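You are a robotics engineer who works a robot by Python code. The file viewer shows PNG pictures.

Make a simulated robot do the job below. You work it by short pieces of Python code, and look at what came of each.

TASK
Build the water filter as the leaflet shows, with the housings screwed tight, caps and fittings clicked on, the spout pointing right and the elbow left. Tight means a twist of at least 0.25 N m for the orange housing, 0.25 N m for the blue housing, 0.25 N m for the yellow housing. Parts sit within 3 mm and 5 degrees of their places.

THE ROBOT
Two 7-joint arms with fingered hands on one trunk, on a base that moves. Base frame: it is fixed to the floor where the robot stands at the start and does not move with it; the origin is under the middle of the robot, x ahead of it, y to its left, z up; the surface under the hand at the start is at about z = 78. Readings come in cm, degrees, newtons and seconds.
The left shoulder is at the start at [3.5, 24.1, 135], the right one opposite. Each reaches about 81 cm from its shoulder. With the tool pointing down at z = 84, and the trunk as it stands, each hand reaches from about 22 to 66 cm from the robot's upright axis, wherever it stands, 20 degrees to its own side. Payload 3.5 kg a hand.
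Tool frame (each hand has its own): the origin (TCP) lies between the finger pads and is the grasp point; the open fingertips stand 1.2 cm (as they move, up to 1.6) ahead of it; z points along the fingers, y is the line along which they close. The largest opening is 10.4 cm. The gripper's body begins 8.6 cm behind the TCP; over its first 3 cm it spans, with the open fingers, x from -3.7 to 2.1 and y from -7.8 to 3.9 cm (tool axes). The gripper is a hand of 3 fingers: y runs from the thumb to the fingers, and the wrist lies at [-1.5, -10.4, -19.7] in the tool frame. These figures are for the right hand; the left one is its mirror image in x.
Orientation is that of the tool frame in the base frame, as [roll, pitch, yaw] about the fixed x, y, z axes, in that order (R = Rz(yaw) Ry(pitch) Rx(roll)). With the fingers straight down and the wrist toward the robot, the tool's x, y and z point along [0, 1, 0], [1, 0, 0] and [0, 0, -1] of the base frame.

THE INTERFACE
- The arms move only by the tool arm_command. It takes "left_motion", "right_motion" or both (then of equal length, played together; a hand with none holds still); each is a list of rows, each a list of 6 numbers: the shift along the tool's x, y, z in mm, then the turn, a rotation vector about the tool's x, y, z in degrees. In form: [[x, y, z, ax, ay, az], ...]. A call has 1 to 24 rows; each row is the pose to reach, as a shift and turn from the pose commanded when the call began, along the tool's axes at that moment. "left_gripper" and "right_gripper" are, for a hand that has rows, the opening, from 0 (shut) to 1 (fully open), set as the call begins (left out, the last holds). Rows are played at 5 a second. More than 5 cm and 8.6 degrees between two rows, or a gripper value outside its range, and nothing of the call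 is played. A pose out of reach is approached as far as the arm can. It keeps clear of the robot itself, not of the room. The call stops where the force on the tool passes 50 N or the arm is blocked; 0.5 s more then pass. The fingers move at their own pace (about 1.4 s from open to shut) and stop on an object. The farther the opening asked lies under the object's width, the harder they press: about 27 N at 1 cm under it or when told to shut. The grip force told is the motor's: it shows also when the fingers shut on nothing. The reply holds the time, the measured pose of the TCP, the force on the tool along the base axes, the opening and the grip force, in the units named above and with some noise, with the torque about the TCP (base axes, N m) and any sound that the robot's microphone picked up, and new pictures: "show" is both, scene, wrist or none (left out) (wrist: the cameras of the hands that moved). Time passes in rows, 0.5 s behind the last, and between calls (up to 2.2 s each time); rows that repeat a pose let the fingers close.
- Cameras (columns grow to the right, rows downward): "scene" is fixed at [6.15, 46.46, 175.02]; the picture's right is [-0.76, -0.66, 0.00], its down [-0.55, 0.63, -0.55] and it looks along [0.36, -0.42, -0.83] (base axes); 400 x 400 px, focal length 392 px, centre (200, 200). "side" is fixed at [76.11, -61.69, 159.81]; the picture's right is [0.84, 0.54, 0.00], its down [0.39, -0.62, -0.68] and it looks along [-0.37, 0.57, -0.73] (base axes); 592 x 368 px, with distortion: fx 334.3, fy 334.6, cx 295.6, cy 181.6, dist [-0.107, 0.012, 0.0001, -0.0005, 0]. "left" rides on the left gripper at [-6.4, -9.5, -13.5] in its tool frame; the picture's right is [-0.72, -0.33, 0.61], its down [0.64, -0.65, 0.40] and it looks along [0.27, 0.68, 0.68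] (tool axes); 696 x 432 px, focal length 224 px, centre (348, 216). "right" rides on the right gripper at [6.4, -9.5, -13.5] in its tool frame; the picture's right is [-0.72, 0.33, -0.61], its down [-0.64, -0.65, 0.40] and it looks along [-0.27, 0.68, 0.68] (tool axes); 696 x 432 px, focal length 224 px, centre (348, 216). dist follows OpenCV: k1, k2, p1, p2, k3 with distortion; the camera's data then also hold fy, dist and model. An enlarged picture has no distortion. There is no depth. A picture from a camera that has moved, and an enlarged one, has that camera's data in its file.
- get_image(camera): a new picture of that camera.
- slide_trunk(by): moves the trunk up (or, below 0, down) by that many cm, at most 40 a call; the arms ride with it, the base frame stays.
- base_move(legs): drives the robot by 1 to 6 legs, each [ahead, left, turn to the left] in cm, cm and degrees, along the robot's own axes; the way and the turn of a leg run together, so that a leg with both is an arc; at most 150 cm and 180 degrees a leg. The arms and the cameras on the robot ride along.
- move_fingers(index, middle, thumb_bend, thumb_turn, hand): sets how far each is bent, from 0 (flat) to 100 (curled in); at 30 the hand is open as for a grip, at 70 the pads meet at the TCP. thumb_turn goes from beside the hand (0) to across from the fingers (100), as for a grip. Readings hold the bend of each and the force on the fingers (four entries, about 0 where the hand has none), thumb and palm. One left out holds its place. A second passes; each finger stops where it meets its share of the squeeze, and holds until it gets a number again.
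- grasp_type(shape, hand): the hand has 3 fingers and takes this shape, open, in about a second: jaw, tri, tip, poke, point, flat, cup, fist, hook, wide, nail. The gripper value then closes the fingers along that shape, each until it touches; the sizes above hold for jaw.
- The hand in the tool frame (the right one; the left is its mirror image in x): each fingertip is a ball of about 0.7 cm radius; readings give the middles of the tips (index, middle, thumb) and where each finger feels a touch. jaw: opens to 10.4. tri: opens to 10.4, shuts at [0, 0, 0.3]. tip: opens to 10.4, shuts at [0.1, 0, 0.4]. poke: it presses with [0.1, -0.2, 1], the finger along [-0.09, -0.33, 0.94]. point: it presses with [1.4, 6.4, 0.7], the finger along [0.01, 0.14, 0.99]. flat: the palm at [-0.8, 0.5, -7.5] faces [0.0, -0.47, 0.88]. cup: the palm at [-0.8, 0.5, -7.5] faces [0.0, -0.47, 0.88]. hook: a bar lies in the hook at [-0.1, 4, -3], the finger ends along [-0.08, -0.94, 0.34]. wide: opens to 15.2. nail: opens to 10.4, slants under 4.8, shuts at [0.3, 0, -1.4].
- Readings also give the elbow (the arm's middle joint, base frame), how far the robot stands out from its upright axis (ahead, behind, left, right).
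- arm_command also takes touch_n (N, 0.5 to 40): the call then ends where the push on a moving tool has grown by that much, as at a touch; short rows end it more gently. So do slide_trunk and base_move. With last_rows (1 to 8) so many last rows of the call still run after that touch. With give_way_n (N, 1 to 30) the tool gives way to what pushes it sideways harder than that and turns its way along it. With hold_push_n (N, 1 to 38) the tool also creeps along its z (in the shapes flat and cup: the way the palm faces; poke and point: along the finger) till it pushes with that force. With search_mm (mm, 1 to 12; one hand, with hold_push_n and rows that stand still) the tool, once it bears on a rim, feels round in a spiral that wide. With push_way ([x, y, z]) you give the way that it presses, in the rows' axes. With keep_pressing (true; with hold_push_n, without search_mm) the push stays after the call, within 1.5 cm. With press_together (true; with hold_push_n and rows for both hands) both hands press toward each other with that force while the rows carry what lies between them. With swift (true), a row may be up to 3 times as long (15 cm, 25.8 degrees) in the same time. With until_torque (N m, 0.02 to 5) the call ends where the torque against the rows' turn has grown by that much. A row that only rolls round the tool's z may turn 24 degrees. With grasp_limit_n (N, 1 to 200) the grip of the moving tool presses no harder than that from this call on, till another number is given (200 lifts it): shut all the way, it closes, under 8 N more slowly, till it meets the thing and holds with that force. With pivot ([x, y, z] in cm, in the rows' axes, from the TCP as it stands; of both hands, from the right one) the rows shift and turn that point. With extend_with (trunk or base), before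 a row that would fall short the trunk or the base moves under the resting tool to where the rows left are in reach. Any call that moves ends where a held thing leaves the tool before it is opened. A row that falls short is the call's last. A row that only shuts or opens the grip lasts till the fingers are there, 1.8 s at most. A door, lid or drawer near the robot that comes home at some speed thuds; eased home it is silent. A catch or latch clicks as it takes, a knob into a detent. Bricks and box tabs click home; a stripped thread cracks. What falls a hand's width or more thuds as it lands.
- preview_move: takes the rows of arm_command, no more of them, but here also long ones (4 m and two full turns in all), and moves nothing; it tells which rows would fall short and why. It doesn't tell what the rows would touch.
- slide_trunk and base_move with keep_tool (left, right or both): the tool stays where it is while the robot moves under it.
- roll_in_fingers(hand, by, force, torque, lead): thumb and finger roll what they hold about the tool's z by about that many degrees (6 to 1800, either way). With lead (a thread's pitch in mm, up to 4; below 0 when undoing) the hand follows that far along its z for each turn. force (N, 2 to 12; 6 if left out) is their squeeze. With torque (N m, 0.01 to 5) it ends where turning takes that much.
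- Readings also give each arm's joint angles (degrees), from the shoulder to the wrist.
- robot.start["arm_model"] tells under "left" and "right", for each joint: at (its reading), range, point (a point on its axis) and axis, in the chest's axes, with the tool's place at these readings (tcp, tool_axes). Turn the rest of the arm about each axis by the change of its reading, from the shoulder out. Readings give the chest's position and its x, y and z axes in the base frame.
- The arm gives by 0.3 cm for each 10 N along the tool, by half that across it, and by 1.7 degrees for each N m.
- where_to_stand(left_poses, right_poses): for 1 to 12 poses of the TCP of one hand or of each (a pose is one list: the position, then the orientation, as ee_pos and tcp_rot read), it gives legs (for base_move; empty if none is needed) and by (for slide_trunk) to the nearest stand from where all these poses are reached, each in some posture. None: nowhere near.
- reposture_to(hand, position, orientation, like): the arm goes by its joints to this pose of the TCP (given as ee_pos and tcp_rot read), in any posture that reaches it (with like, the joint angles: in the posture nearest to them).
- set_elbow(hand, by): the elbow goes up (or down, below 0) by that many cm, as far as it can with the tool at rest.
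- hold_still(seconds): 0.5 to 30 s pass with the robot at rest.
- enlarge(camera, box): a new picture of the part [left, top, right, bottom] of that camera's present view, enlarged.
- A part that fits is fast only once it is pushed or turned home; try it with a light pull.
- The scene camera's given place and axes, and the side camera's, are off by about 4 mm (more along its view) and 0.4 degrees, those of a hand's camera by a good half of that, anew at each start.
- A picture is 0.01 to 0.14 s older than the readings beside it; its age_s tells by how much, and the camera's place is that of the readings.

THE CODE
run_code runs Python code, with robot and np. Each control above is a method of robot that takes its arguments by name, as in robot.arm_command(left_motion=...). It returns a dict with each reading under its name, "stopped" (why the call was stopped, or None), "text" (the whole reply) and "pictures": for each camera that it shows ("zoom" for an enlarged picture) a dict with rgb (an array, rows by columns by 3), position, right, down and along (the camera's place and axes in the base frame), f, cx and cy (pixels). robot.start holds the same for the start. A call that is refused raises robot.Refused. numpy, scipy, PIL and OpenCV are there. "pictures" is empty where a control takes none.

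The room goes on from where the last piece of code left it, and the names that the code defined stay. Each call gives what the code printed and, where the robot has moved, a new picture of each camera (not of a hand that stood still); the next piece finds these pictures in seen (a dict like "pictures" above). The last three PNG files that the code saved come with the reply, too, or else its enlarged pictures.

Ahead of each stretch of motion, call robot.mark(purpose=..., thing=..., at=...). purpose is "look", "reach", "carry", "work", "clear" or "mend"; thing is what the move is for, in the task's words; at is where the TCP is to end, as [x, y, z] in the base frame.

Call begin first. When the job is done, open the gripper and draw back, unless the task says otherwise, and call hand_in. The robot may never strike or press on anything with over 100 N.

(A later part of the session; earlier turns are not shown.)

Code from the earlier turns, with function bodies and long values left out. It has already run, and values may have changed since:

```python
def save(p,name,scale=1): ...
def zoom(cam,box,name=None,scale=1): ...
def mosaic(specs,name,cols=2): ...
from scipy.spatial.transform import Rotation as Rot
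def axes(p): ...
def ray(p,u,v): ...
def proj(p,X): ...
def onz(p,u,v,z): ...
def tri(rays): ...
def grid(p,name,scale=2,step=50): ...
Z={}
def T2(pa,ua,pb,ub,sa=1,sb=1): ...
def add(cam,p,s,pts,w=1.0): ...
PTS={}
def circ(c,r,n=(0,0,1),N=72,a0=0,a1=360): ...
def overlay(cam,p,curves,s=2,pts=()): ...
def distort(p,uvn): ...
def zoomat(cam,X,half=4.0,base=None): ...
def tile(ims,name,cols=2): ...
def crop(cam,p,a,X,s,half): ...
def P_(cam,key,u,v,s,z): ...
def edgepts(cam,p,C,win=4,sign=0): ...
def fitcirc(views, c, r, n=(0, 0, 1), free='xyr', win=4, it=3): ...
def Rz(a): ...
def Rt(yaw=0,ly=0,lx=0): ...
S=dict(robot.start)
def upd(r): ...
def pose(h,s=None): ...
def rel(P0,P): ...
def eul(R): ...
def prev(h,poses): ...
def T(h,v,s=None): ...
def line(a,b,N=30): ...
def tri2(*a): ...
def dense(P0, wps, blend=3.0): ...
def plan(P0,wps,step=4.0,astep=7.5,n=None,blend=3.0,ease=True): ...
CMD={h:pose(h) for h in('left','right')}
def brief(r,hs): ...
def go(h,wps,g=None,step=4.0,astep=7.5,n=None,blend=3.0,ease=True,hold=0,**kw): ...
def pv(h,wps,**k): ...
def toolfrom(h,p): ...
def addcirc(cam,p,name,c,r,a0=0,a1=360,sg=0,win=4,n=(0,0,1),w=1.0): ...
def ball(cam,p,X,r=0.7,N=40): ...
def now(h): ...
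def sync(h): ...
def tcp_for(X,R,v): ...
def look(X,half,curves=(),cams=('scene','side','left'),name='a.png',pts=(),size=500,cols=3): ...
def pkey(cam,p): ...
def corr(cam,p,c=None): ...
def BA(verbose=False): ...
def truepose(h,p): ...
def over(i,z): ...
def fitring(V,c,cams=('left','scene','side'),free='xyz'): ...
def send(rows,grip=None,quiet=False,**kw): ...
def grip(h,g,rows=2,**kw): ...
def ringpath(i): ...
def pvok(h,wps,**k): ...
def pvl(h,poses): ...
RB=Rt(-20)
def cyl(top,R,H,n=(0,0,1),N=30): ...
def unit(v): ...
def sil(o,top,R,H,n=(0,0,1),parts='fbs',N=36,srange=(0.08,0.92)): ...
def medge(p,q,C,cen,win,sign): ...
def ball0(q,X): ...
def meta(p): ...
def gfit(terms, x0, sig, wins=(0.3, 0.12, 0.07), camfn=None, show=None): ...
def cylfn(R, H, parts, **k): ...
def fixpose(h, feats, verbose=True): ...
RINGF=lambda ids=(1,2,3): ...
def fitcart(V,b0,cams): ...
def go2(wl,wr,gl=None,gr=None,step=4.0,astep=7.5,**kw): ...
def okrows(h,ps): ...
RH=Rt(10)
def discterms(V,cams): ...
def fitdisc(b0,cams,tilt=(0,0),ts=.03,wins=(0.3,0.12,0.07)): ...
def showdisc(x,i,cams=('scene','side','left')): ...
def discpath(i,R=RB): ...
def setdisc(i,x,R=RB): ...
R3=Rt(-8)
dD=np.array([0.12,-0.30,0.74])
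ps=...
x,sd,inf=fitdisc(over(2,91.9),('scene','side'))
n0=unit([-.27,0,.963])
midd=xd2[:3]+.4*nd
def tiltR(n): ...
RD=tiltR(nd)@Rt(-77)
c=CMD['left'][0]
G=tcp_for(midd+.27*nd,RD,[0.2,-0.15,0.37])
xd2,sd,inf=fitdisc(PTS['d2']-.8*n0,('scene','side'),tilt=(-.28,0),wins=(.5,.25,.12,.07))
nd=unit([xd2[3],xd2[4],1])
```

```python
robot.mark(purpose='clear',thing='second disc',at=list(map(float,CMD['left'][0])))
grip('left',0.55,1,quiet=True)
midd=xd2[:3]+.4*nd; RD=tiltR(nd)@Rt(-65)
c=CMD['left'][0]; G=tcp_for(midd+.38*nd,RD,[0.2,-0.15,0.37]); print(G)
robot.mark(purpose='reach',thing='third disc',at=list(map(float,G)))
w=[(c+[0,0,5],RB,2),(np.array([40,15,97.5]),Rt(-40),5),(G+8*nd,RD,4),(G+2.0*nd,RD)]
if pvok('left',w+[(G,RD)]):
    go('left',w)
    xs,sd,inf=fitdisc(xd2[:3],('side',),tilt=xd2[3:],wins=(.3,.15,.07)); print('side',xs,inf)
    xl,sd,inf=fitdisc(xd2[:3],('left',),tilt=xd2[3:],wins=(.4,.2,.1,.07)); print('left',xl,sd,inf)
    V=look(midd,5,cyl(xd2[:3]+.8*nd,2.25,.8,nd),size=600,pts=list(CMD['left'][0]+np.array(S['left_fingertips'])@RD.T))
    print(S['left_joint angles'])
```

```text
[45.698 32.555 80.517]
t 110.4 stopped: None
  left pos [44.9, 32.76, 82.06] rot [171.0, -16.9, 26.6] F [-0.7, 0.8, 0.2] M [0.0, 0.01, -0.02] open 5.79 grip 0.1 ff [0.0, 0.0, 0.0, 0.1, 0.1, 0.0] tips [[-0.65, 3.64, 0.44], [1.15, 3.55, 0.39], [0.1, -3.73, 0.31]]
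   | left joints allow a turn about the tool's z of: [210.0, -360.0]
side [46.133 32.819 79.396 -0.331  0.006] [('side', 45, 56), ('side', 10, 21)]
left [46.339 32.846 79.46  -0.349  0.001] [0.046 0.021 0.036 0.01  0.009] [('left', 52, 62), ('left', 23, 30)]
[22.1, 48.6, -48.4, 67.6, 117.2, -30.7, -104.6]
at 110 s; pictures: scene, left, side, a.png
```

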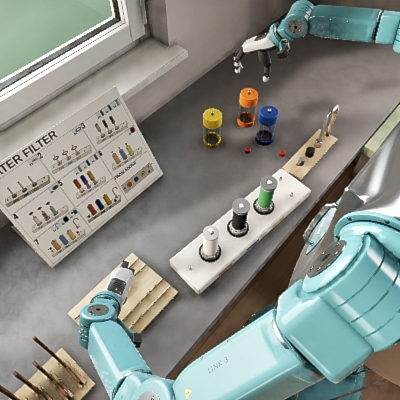

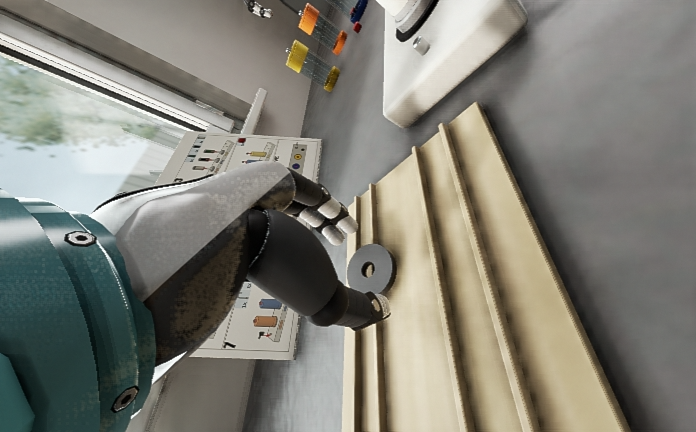

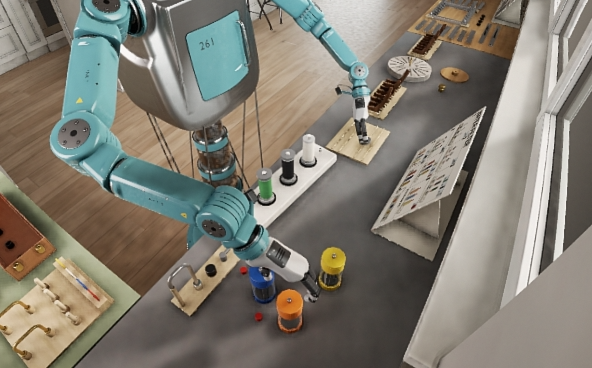

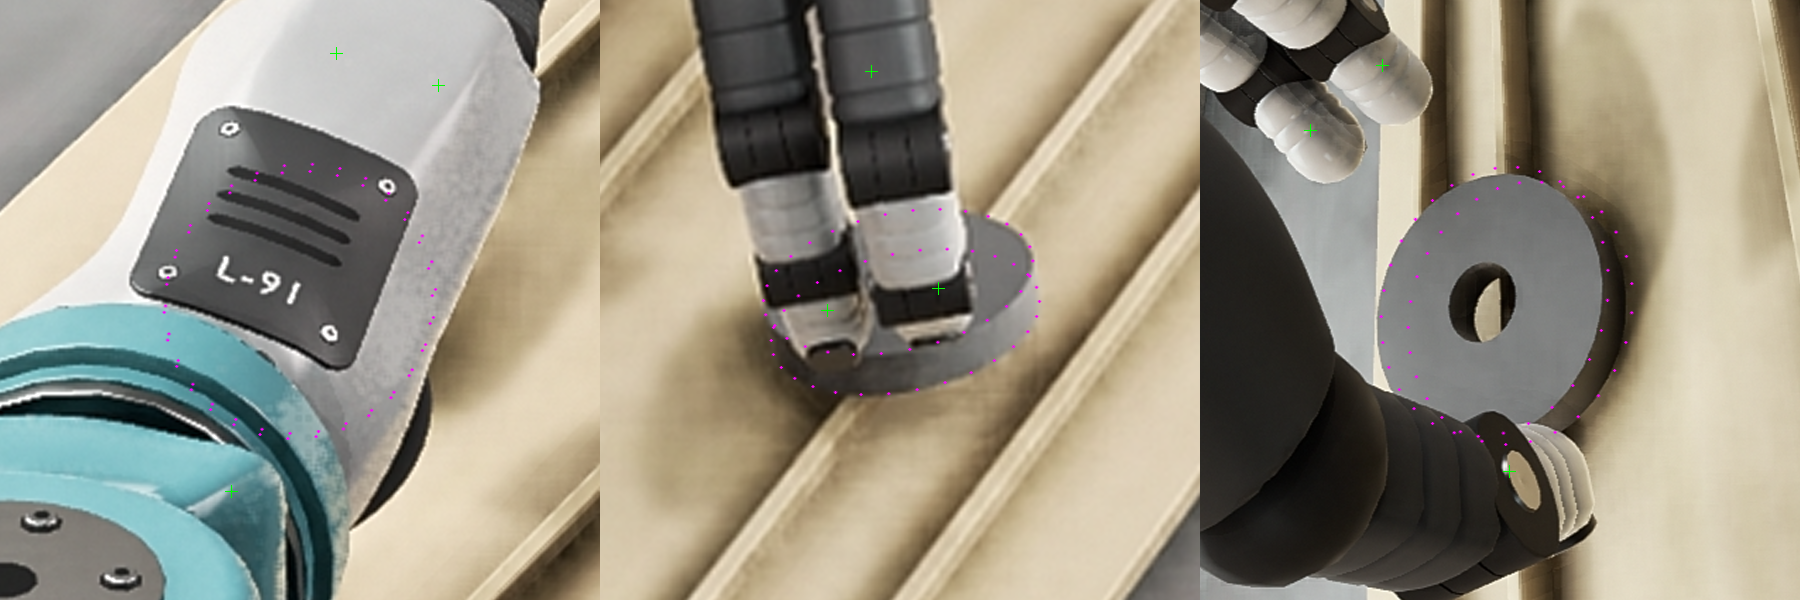

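```python
Pn,Rn=now('left'); nl=unit([xl[3],xl[4],1]); mid_l=xl[:3]+.4*nl
v=Rn.T@(mid_l-Pn); print('disc mid in tool',v,'normal',Rn.T@nl,'now-cmd',Pn-CMD['left'][0])
want=np.array([0.15,-0.2,0.37+0.36])
print('move in tool',v-want)
P1=CMD['left'][0]+RD@(v-want)
c=CMD['left'][0]
r=send({'left':[(c+(P1-c)*u,RD) for u in(.4,.7,.9,1.0)]},touch_n=3)
xl,sd,inf=fitdisc(xd2[:3],('left',),tilt=xd2[3:],wins=(.4,.2,.1,.07))
Pn,Rn=now('left'); nl=unit([xl[3],xl[4],1]); v=Rn.T@(xl[:3]+.4*nl-Pn); print('disc mid in tool',v,Rn.T@nl,inf)
V=look(midd,5,cyl(xl[:3]+.8*nl,2.25,.8,nl),size=600,cams=('side','left'))
```

```text
disc mid in tool [ 0.308 -0.075  2.547] normal [-0.005  0.008 -1.   ] now-cmd [ 0.094  0.105 -0.243]
move in tool [0.158 0.125 1.817]
t 112.1 stopped: stopped in row 4 (left hand): the force on the tool changed by as much as was asked; the commanded pose now lies on the row's line, as far along as the tool got
  left pos [45.72, 32.71, 80.5] rot [171.2, -17.1, 26.6] F [-0.5, 0.2, 0.1] M [0.02, 0.02, -0.01] open 5.76 grip 0.1 ff [0.1, 0.0, 0.0, 0.0, 0.3, 0.1] tips [[-0.65, 3.64, 0.44], [1.15, 3.55, 0.39], [0.0, -3.6, 0.3]]
   | left_touch: [-, -, [-0.38, -4.1, 1.16]]
   | left joints allow a turn about the tool's z of: [210.0, -360.0]
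   | stopped in row 4 (left hand): the force on the tool changed by as much as was asked; the commanded pose now lies on the row's line, as far along as the tool got
disc mid in tool [ 0.105 -0.25   0.848] [ 0.005  0.013 -1.   ] [('left', 44, 50), ('left', 22, 30)]
at 112 s; pictures: scene, left, side, a.png
```

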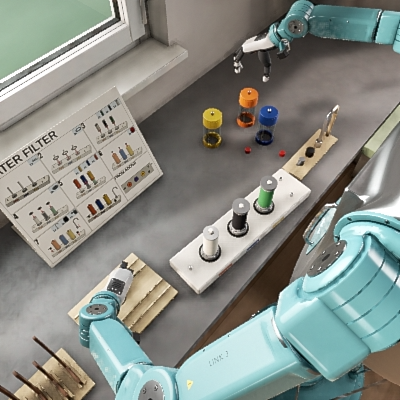

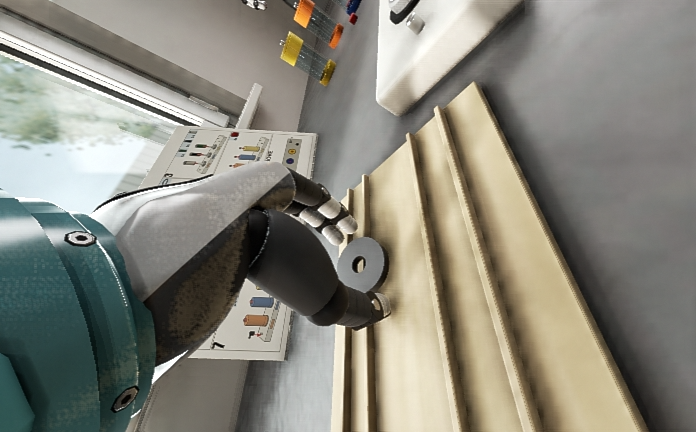

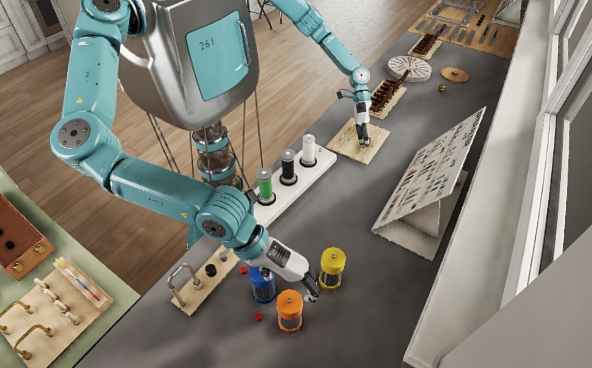

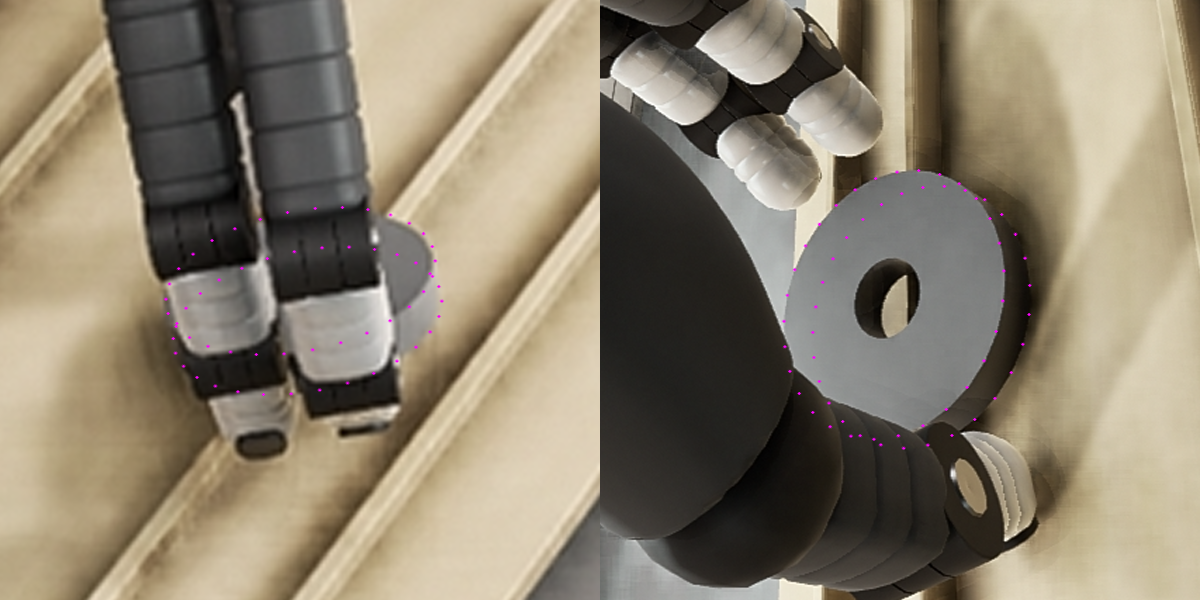

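```python
c=CMD['left'][0]
r=send({'left':[(c,RD),(c,RD),(c+RD@np.array([0,0,0.08]),RD)]},{'left':0.0},grasp_limit_n=8)
xl,sd,inf=fitdisc(xl[:3],('left',),tilt=xl[3:],wins=(.4,.2,.1,.07))
Pn,Rn=now('left'); nl=unit([xl[3],xl[4],1]); v=Rn.T@(xl[:3]+.4*nl-Pn); print('disc mid in tool',v,Rn.T@nl,inf)
V=look(midd,5,cyl(xl[:3]+.8*nl,2.25,.8,nl),size=600,cams=('side','left'))
```

```text
t 113.8 stopped: None
  left pos [45.75, 32.53, 80.56] rot [171.1, -17.1, 26.7] F [-0.8, 0.8, 1.9] M [0.03, 0.02, 0.03] open 3.8 grip 5.5 ff [4.1, 2.4, 0.0, 0.1, 6.2, 0.0] tips [[-0.65, 2.45, 0.4], [1.07, 2.47, 0.38], [-0.06, -2.84, 0.29]]
   | left_touch: [[-0.56, 2.07, 0.41], [0.92, 2.0, 0.56], [0.12, -2.22, 0.27]]
   | left joints allow a turn about the tool's z of: [210.0, -360.0]
disc mid in tool [ 0.239 -0.076  0.938] [ 0.025  0.017 -1.   ] [('left', 25, 37), ('left', 20, 29)]
at 114 s; pictures: scene, left, side, a.png
```

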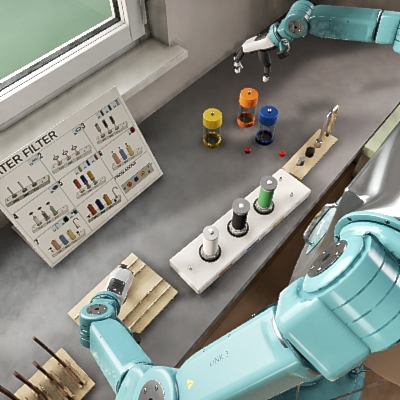

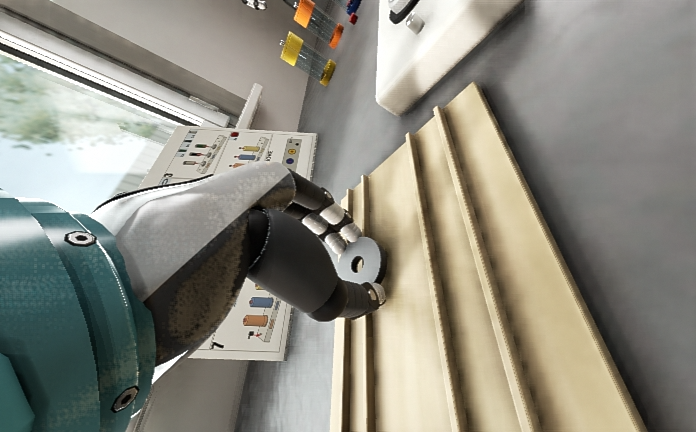

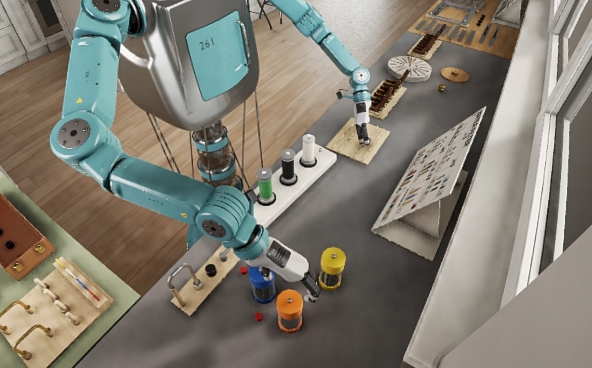

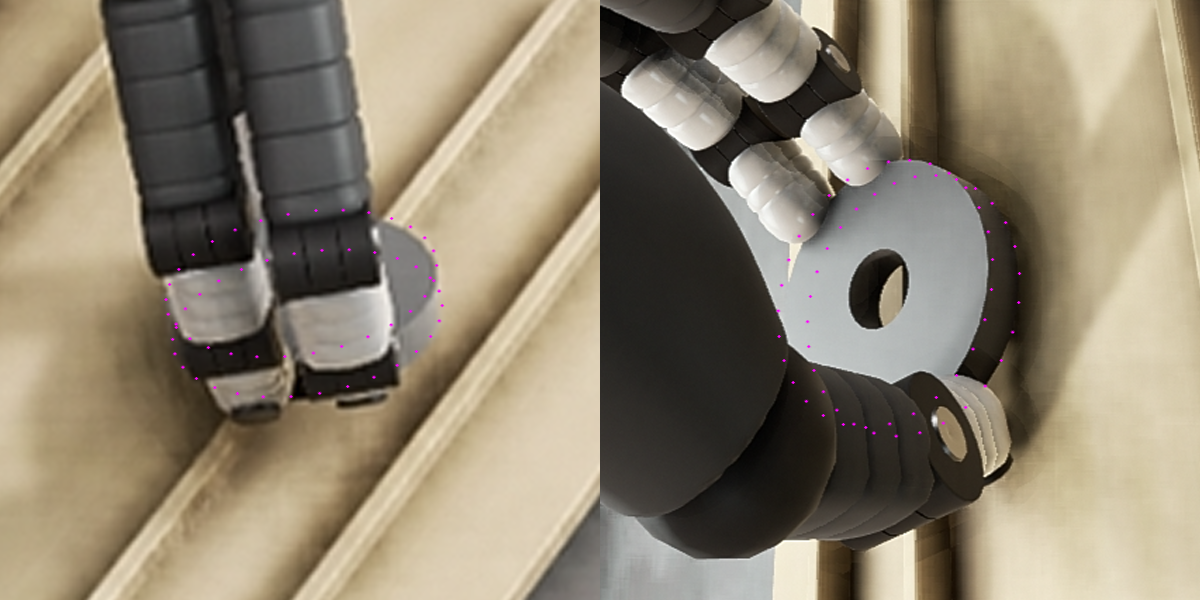

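```python
robot.mark(purpose='carry',thing='third disc',at=list(map(float,over(1,93))))
c=CMD['left'][0]
r=send({'left':[(c+np.array([-.15,-.3,1])*z,RD) for z in(.5,1.6,3.0,3.8)]})
def inhand_disc(v0,n0,ts=.1):
    Pn,Rn=now('left'); n=Rn@unit(n0); b=Pn+Rn@np.array(v0)-.4*n
    xl,sd,inf=fitdisc(b,('left',),tilt=n[:2]/n[2],ts=ts,wins=(.5,.25,.12,.07))
    nl=unit([xl[3],xl[4],1]); v=Rn.T@(xl[:3]+.4*nl-Pn); print('disc mid in tool',v,'normal',Rn.T@nl,inf,sd)
    return xl,v,Rn.T@nl
xl,vD,nD=inhand_disc(v,[0,0,-1]); nl=unit([xl[3],xl[4],1])
V=look(xl[:3],5,cyl(xl[:3]+.8*nl,2.25,.8,nl),size=600,cams=('side','left'))
```

```text
t 115.0 stopped: None
  left pos [45.0, 31.67, 84.2] rot [171.2, -17.1, 26.6] F [0.1, -0.9, -0.5] M [-0.02, 0.03, 0.01] open 3.79 grip 5.5 ff [3.7, 2.1, 0.0, 0.0, 5.7, 0.0] tips [[-0.65, 2.45, 0.4], [1.07, 2.47, 0.38], [-0.06, -2.84, 0.29]]
   | left_touch: [[-0.55, 2.02, 0.39], [0.9, 2.05, 0.49], [0.24, -2.33, 0.29]]
   | left joints allow a turn about the tool's z of: [210.0, -360.0]
disc mid in tool [ 0.17  -0.229  0.815] normal [ 0.109  0.049 -0.993] [('left', 41, 50), ('left', 20, 30)] [0.058 0.03  0.042 0.009 0.011]
at 115 s; pictures: scene, left, side, a.png
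```

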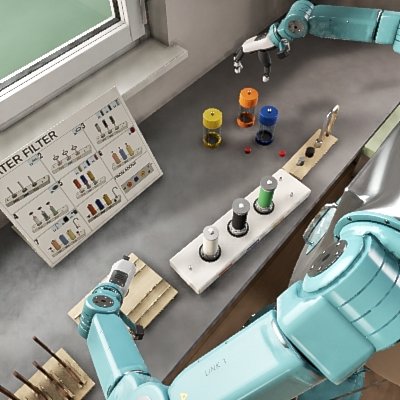

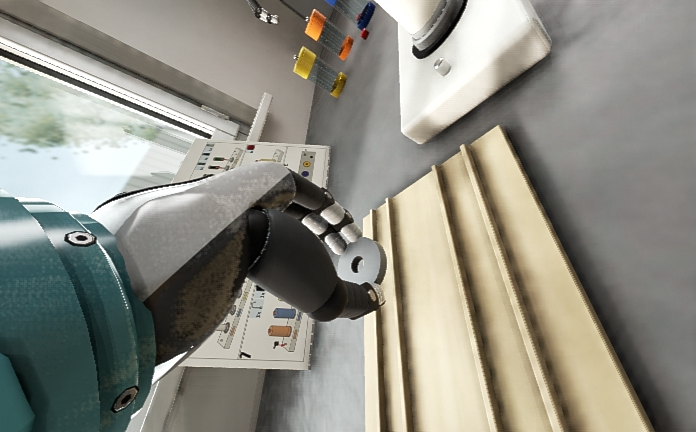

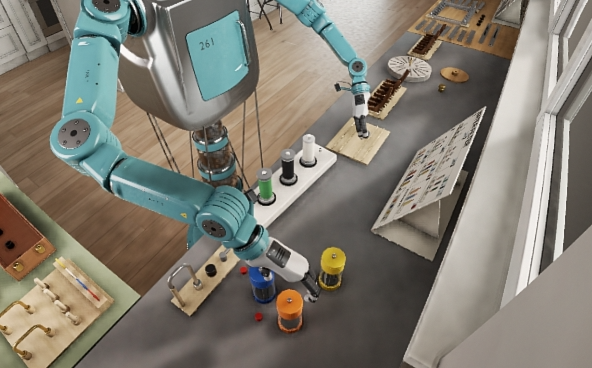

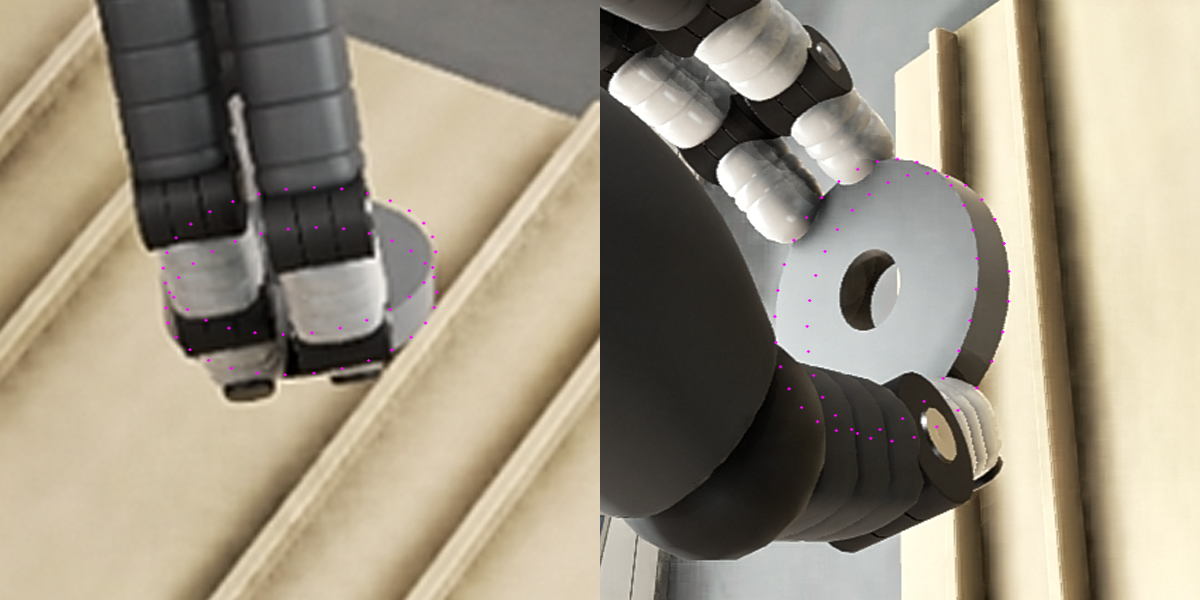

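```python
def rot_to(a,b):
    a=unit(a);b=unit(b);ax=np.cross(a,b);s=np.linalg.norm(ax)
    return np.eye(3) if s<1e-9 else Rot.from_rotvec(ax/s*np.arctan2(s,a@b)).as_matrix()
m=(pose('left')[0]+now('left')[0])/2; print(m-CMD['left'][0])
CMD['left']=(CMD['left'][0]+0.7*(m-CMD['left'][0]),RD)
R2=Rt(-35)@rot_to(nD,[0,0,-1])
def tcpD(z): return over(1,z+.4)-R2@vD
w=[(CMD['left'][0]+[-1,-2,8],RD,5),(tcpD(96.5)+[2,5,0],R2,4),(tcpD(95.6),R2,1.2),(tcpD(93.7),R2)]
if pvok('left',w):
    go('left',w,step=3.5)
    fixpose('left',RINGF())
    x,sd,inf=fitdisc(over(1,93.7),('scene','side','left'),wins=(.4,.2,.1,.07)); print(x,sd,inf,over(1,0)); showdisc(x,1)
```

```text
[-0.202  0.205 -0.195]
t 117.6 stopped: None
  left pos [35.1, 9.64, 95.0] rot [177.1, -6.1, 55.4] F [-0.2, -0.4, 0.0] M [0.01, -0.01, 0.01] open 3.46 grip 5.9 ff [4.3, 0.8, 0.0, 0.0, 5.0, 0.0] tips [[-0.65, 2.45, 0.4], [1.08, 2.31, 0.46], [0.0, -2.74, 0.31]]
   | left_touch: [[-0.48, 2.04, 0.61], [0.68, 2.11, 1.15], [0.14, -2.15, 0.37]]
   | left joints allow a turn about the tool's z of: [250.0, -80.0]
cam offset [ 0.028 -0.119 -0.1    0.158  0.063  0.125] sd [0.029 0.027 0.02 ] [(55, 55), (45, 55), (55, 56)] tcp-cmd [ 0.205 -0.207  0.054] rot [-0.198  0.05   0.08 ]
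[35.013  9.899 93.811  0.065 -0.011] [0.008 0.008 0.008 0.007 0.007] [('scene', 24, 40), ('scene', 5, 11), ('side', 12, 29), ('side', 8, 20), ('left', 10, 35), ('left', 7, 13)] [34.966  9.945  0.   ]
at 118 s; pictures: scene, left, side, a.png
```

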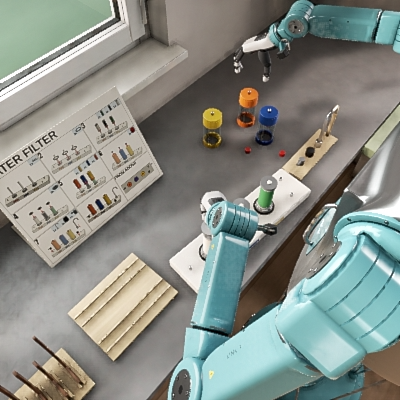

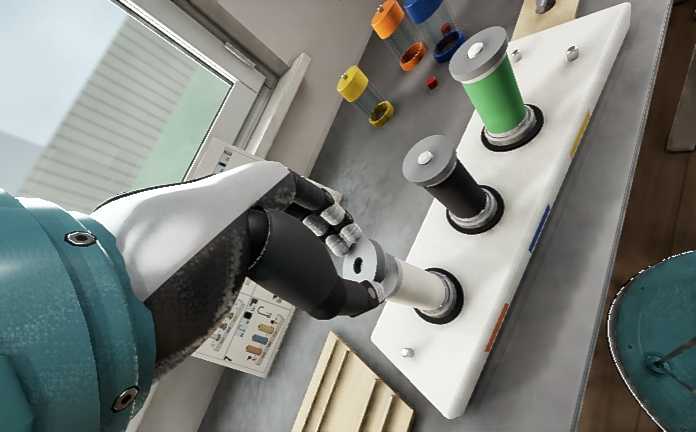

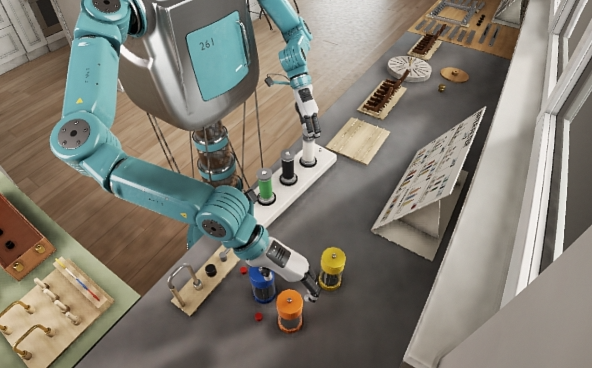

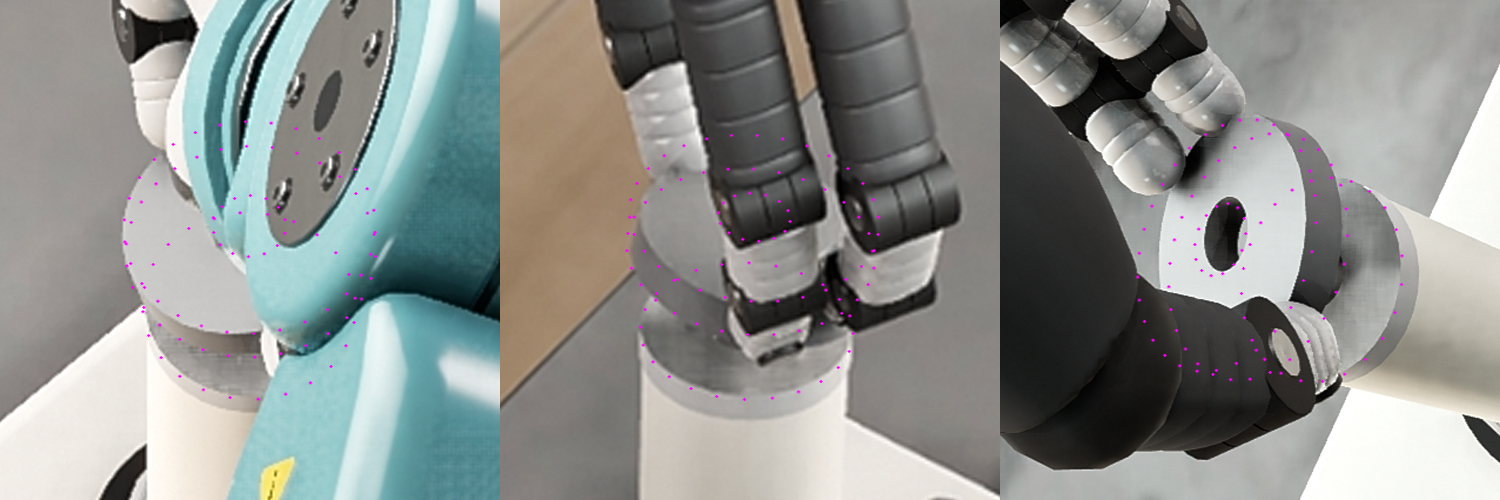

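```python
best=None
for tl in(0.25,0.35,0.45,0.55):
    Pn,Rn=now('left'); n=Rn@unit([tl,0.1,-1]); b=Pn+Rn@np.array([0.1,-0.25,0.95])-.4*n
    V={c:zoomat(c,b,4) for c in('left','side','scene')}
    T_=discterms(V,('left',))+[('left',V['left'],cylfn(2.25,0.8,'n'),0),('side',V['side'],cylfn(2.25,0.8,'fnb'),0),('scene',V['scene'],cylfn(2.25,0.8,'fnb'),0)]
    xx,sd,inf=gfit(T_,[*b,*(n[:2]/n[2])],[.3,.3,.3,.2,.2],wins=(.35,.2,.12,.07))
    sc=sum(i[1] for i in inf); print(xx,sc,inf)
    if best is None or sc>best[0]: best=(sc,xx)
x=best[1]; nl=unit([x[3],x[4],1]); print('tool',Rn.T@(x[:3]+.4*nl-Pn),Rn.T@nl,np.degrees(np.arccos(nl[2])))
look(x[:3],4,cyl(x[:3]+.8*nl,2.25,.8,nl)+[circ(x[:3]+.8*nl,.65,nl,N=14)],size=600);
```

```text
[35.14   9.667 93.56   0.155  0.155] 159 [('left', 40, 52), ('left', 26, 29), ('left', 23, 27), ('side', 34, 68), ('scene', 36, 67)]
[35.133  9.678 93.561  0.157  0.152] 150 [('left', 42, 51), ('left', 23, 29), ('left', 24, 26), ('side', 32, 71), ('scene', 29, 67)]
[35.12   9.683 93.575  0.159  0.147] 154 [('left', 44, 52), ('left', 24, 29), ('left', 25, 25), ('side', 29, 67), ('scene', 32, 65)]
[35.135  9.672 93.569  0.154  0.154] 146 [('left', 38, 55), ('left', 22, 29), ('left', 24, 26), ('side', 30, 65), ('scene', 32, 65)]
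tool [ 0.032 -0.091  1.108] [ 0.313  0.086 -0.946] 12.347789410172432
at 118 s; pictures: a.png
```

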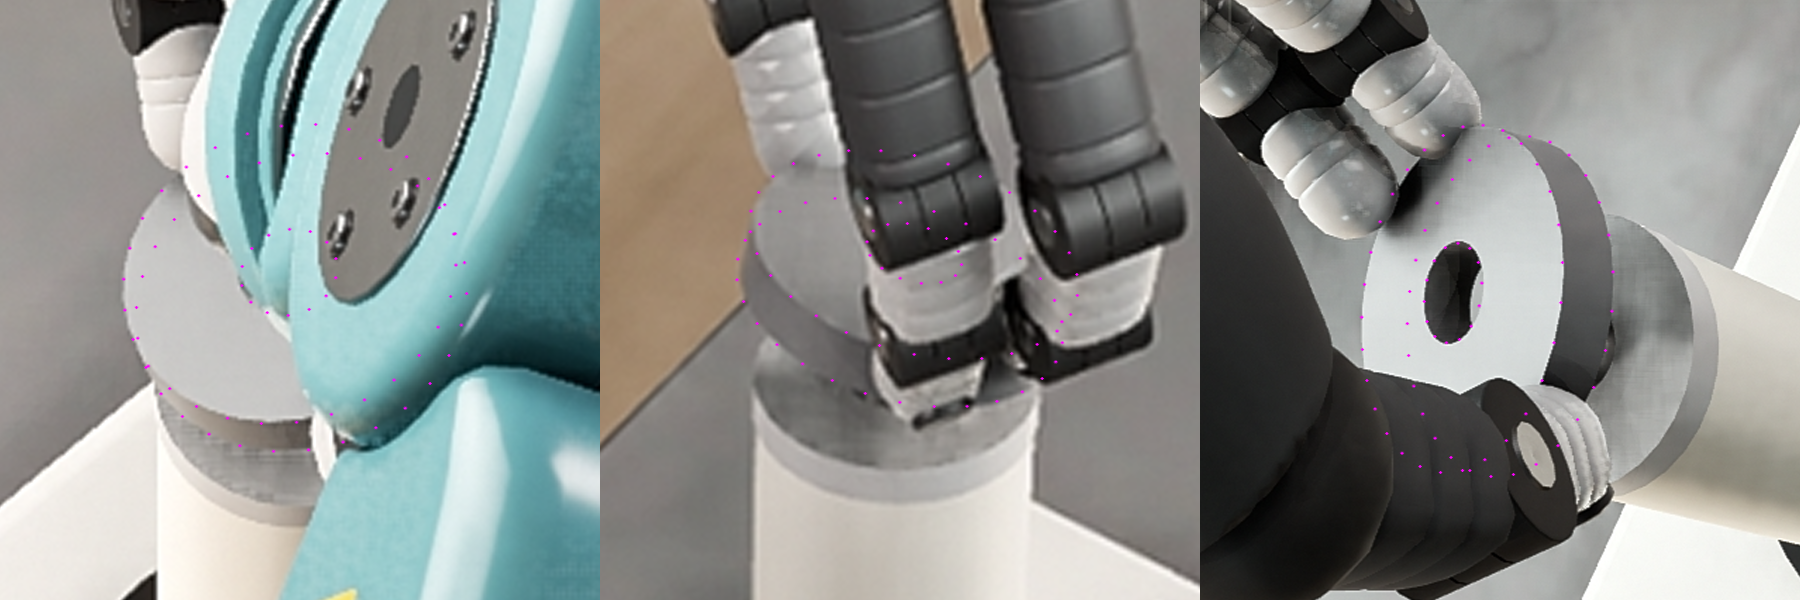

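```python
b0=np.array([35.13,9.675,93.565]); Q=rot_to(nl,[0,0,1]); rv=Rot.from_matrix(Q).as_rotvec()
c,Rc=CMD['left']
def held(u,b):
    Qu=Rot.from_rotvec(rv*u).as_matrix(); return (np.array(b)+Qu@(c-b0),Qu@Rc)
ps=[held(.55,b0+.55*(over(1,93.55)-b0)),held(1.03,over(1,93.5))]+[held(1.05,over(1,z)) for z in(93.15,92.7,92.3,91.95,91.75)]
if okrows('left',ps):
    r=send({'left':ps},touch_n=3)
    print('z',CMD['left'][0][2]-ps[-1][0][2]+91.75)
    x,sd,inf=fitdisc(over(1,92.0),('scene','side','left'),ts=.1,wins=(.4,.2,.1,.07)); print(x,inf); showdisc(x,0)
```

```text
t 119.8 stopped: stopped in row 7 (left hand): the force on the tool changed by as much as was asked; the commanded pose now lies on the row's line, as far along as the tool got
  left pos [34.67, 9.61, 93.28] rot [174.9, -19.0, 55.8] F [1.1, 0.7, 0.9] M [0.0, -0.09, -0.02] open 3.46 grip 7.1 ff [6.3, 2.3, 0.0, 0.0, 6.8, 0.0] tips [[-0.62, 2.46, 0.36], [0.98, 2.29, 0.44], [0.0, -2.74, 0.31]]
   | left_touch: [[-0.53, 2.04, 0.5], [0.64, 2.22, 1.1], [0.08, -2.17, 0.42]]
   | left joints allow a turn about the tool's z of: [270.0, -70.0]
   | stopped in row 7 (left hand): the force on the tool changed by as much as was asked; the commanded pose now lies on the row's line, as far along as the tool got
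z 92.07075
[34.972 10.012 92.069  0.019 -0.034] [('scene', 49, 56), ('scene', 5, 20), ('side', 16, 40), ('side', 3, 15), ('left', 24, 42), ('left', 4, 16)]
at 120 s; pictures: scene, left, side, a.png
```

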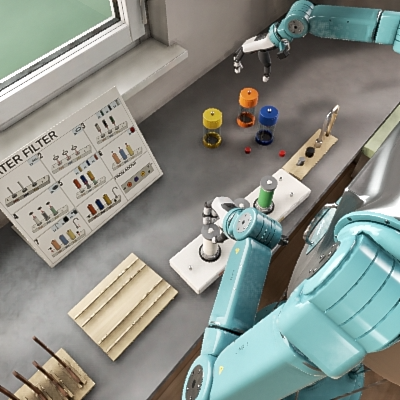

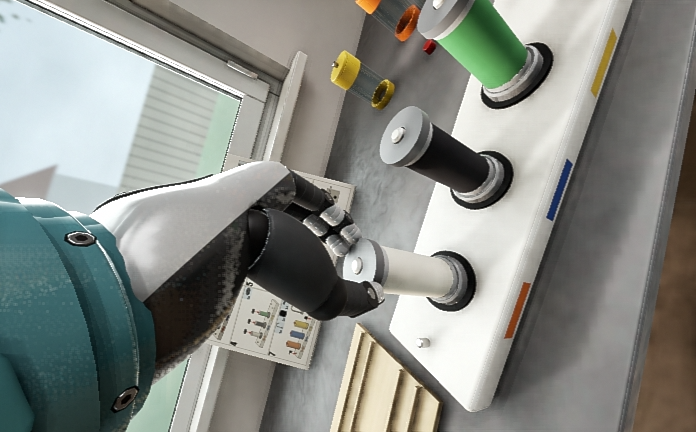

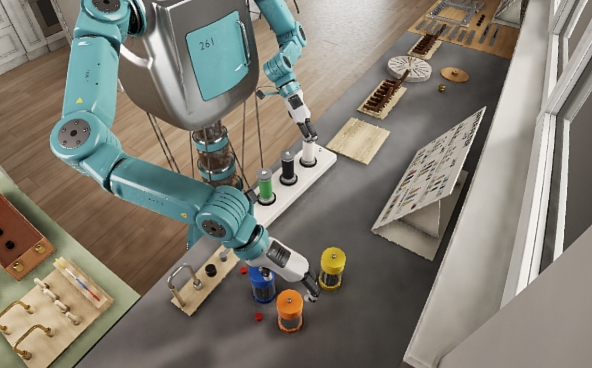

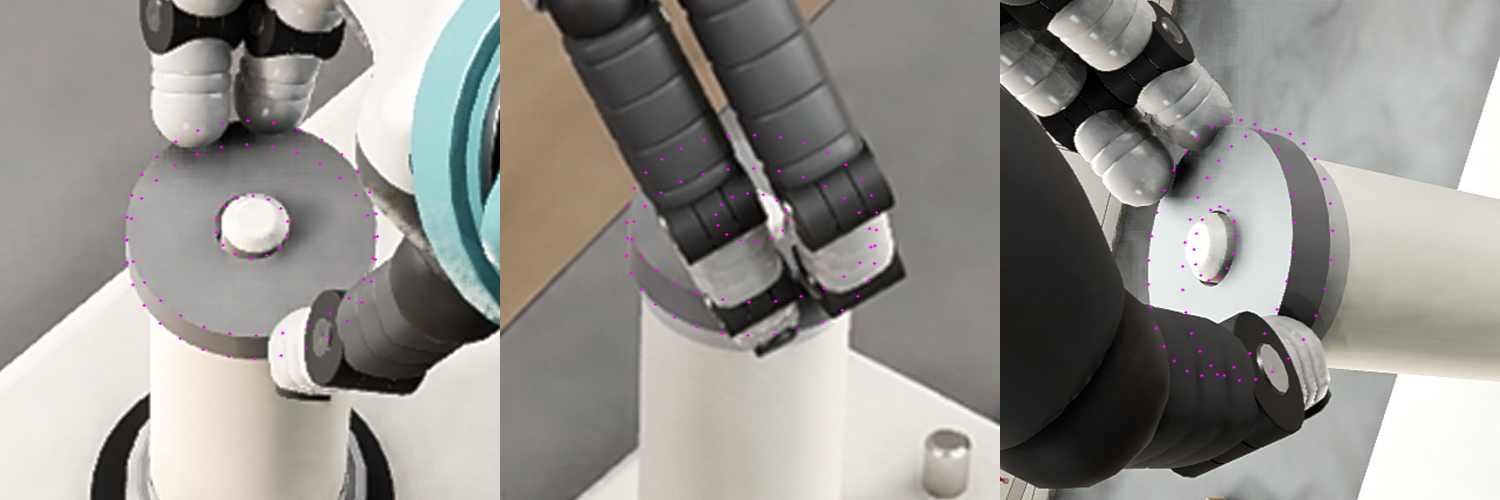

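```python
robot.mark(purpose='clear',thing='third disc',at=[42,32,101])
grip('left',0.6,1,quiet=True)
c,Rc=CMD['left']; RS=Rt(-50)
G=tcp_for(PTS['ora']+[0,0,-2.6],RH,[-0.2,-0.1,0.35]); print(G)
robot.mark(purpose='reach',thing='orange housing',at=list(map(float,G)))
go2([(c+[-0.5,0.5,6],Rc,3),(np.array([42,32,101.]),RS)],[(G+[0,0,4],RH),(G,RH)])
def hous(b,n=(0,0,1),N=30):
    n=unit(n);b=np.array(b,float); return [circ(b,2.9,n,N=N),circ(b+1.5*n,2.9,n,N=N),circ(b+12.08*n,2.85,n,N=N),circ(b+13*n,.42,n,N=8)]
V=look(PTS['ora']-[0,0,5],9,hous(PTS['ora']-[0,0,13]),size=600,cams=('scene','side','right'),pts=list(CMD['right'][0]+np.array(S['right_fingertips'])@RH.T))
DISC={}
for i in(1,2,3):
    DISC[i],sd,inf=fitdisc(over(i,91.95),('scene','side'),wins=(.2,.1,.07)); print(DISC[i],over(i,0)[:2],inf)
look(over(2,88),16,size=800,cams=('scene','side'),name='b.png');
```

```text
[ 58.871 -37.077  88.827]
t 123.4 stopped: None
  left pos [42.12, 32.14, 100.78] rot [179.9, 0.2, 40.4] F [-0.6, 1.2, 0.3] M [0.0, -0.03, -0.01] open 6.27 grip 0.0 ff [0.1, 0.0, 0.0, 0.1, 0.1, 0.0] tips [[-0.57, 3.78, 0.45], [1.09, 3.83, 0.4], [0.13, -3.88, 0.3]]
  right pos [58.87, -37.01, 88.79] rot [179.9, -0.1, 100.2] F [-0.9, -0.1, 0.7] M [-0.02, -0.02, 0.0] open 7.47 grip 0.0 ff [0.0, 0.1, 0.1, 0.0, 0.0, 0.0] tips [[0.61, 4.41, 0.35], [-1.02, 4.5, 0.45], [-0.08, -4.68, 0.25]]
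   | left joints allow a turn about the tool's z of: [160.0, -110.0]
   | right joints allow a turn about the tool's z of: [0.0, 0.0]
[35.008 10.011 91.995 -0.     0.005] [34.966  9.945] [('scene', 55, 72), ('scene', 9, 17), ('side', 54, 61), ('side', 5, 13)]
[33.88  -0.535 91.987 -0.006  0.002] [33.891 -0.489] [('scene', 55, 69), ('scene', 14, 23), ('side', 58, 63), ('side', 9, 20)]
[ 32.818 -10.914  92.007  -0.008   0.003] [ 32.742 -10.898] [('scene', 44, 64), ('scene', 11, 18), ('side', 60, 66), ('side', 8, 18)]
at 123 s; pictures: scene, right, left, side, a.png, b.png
```

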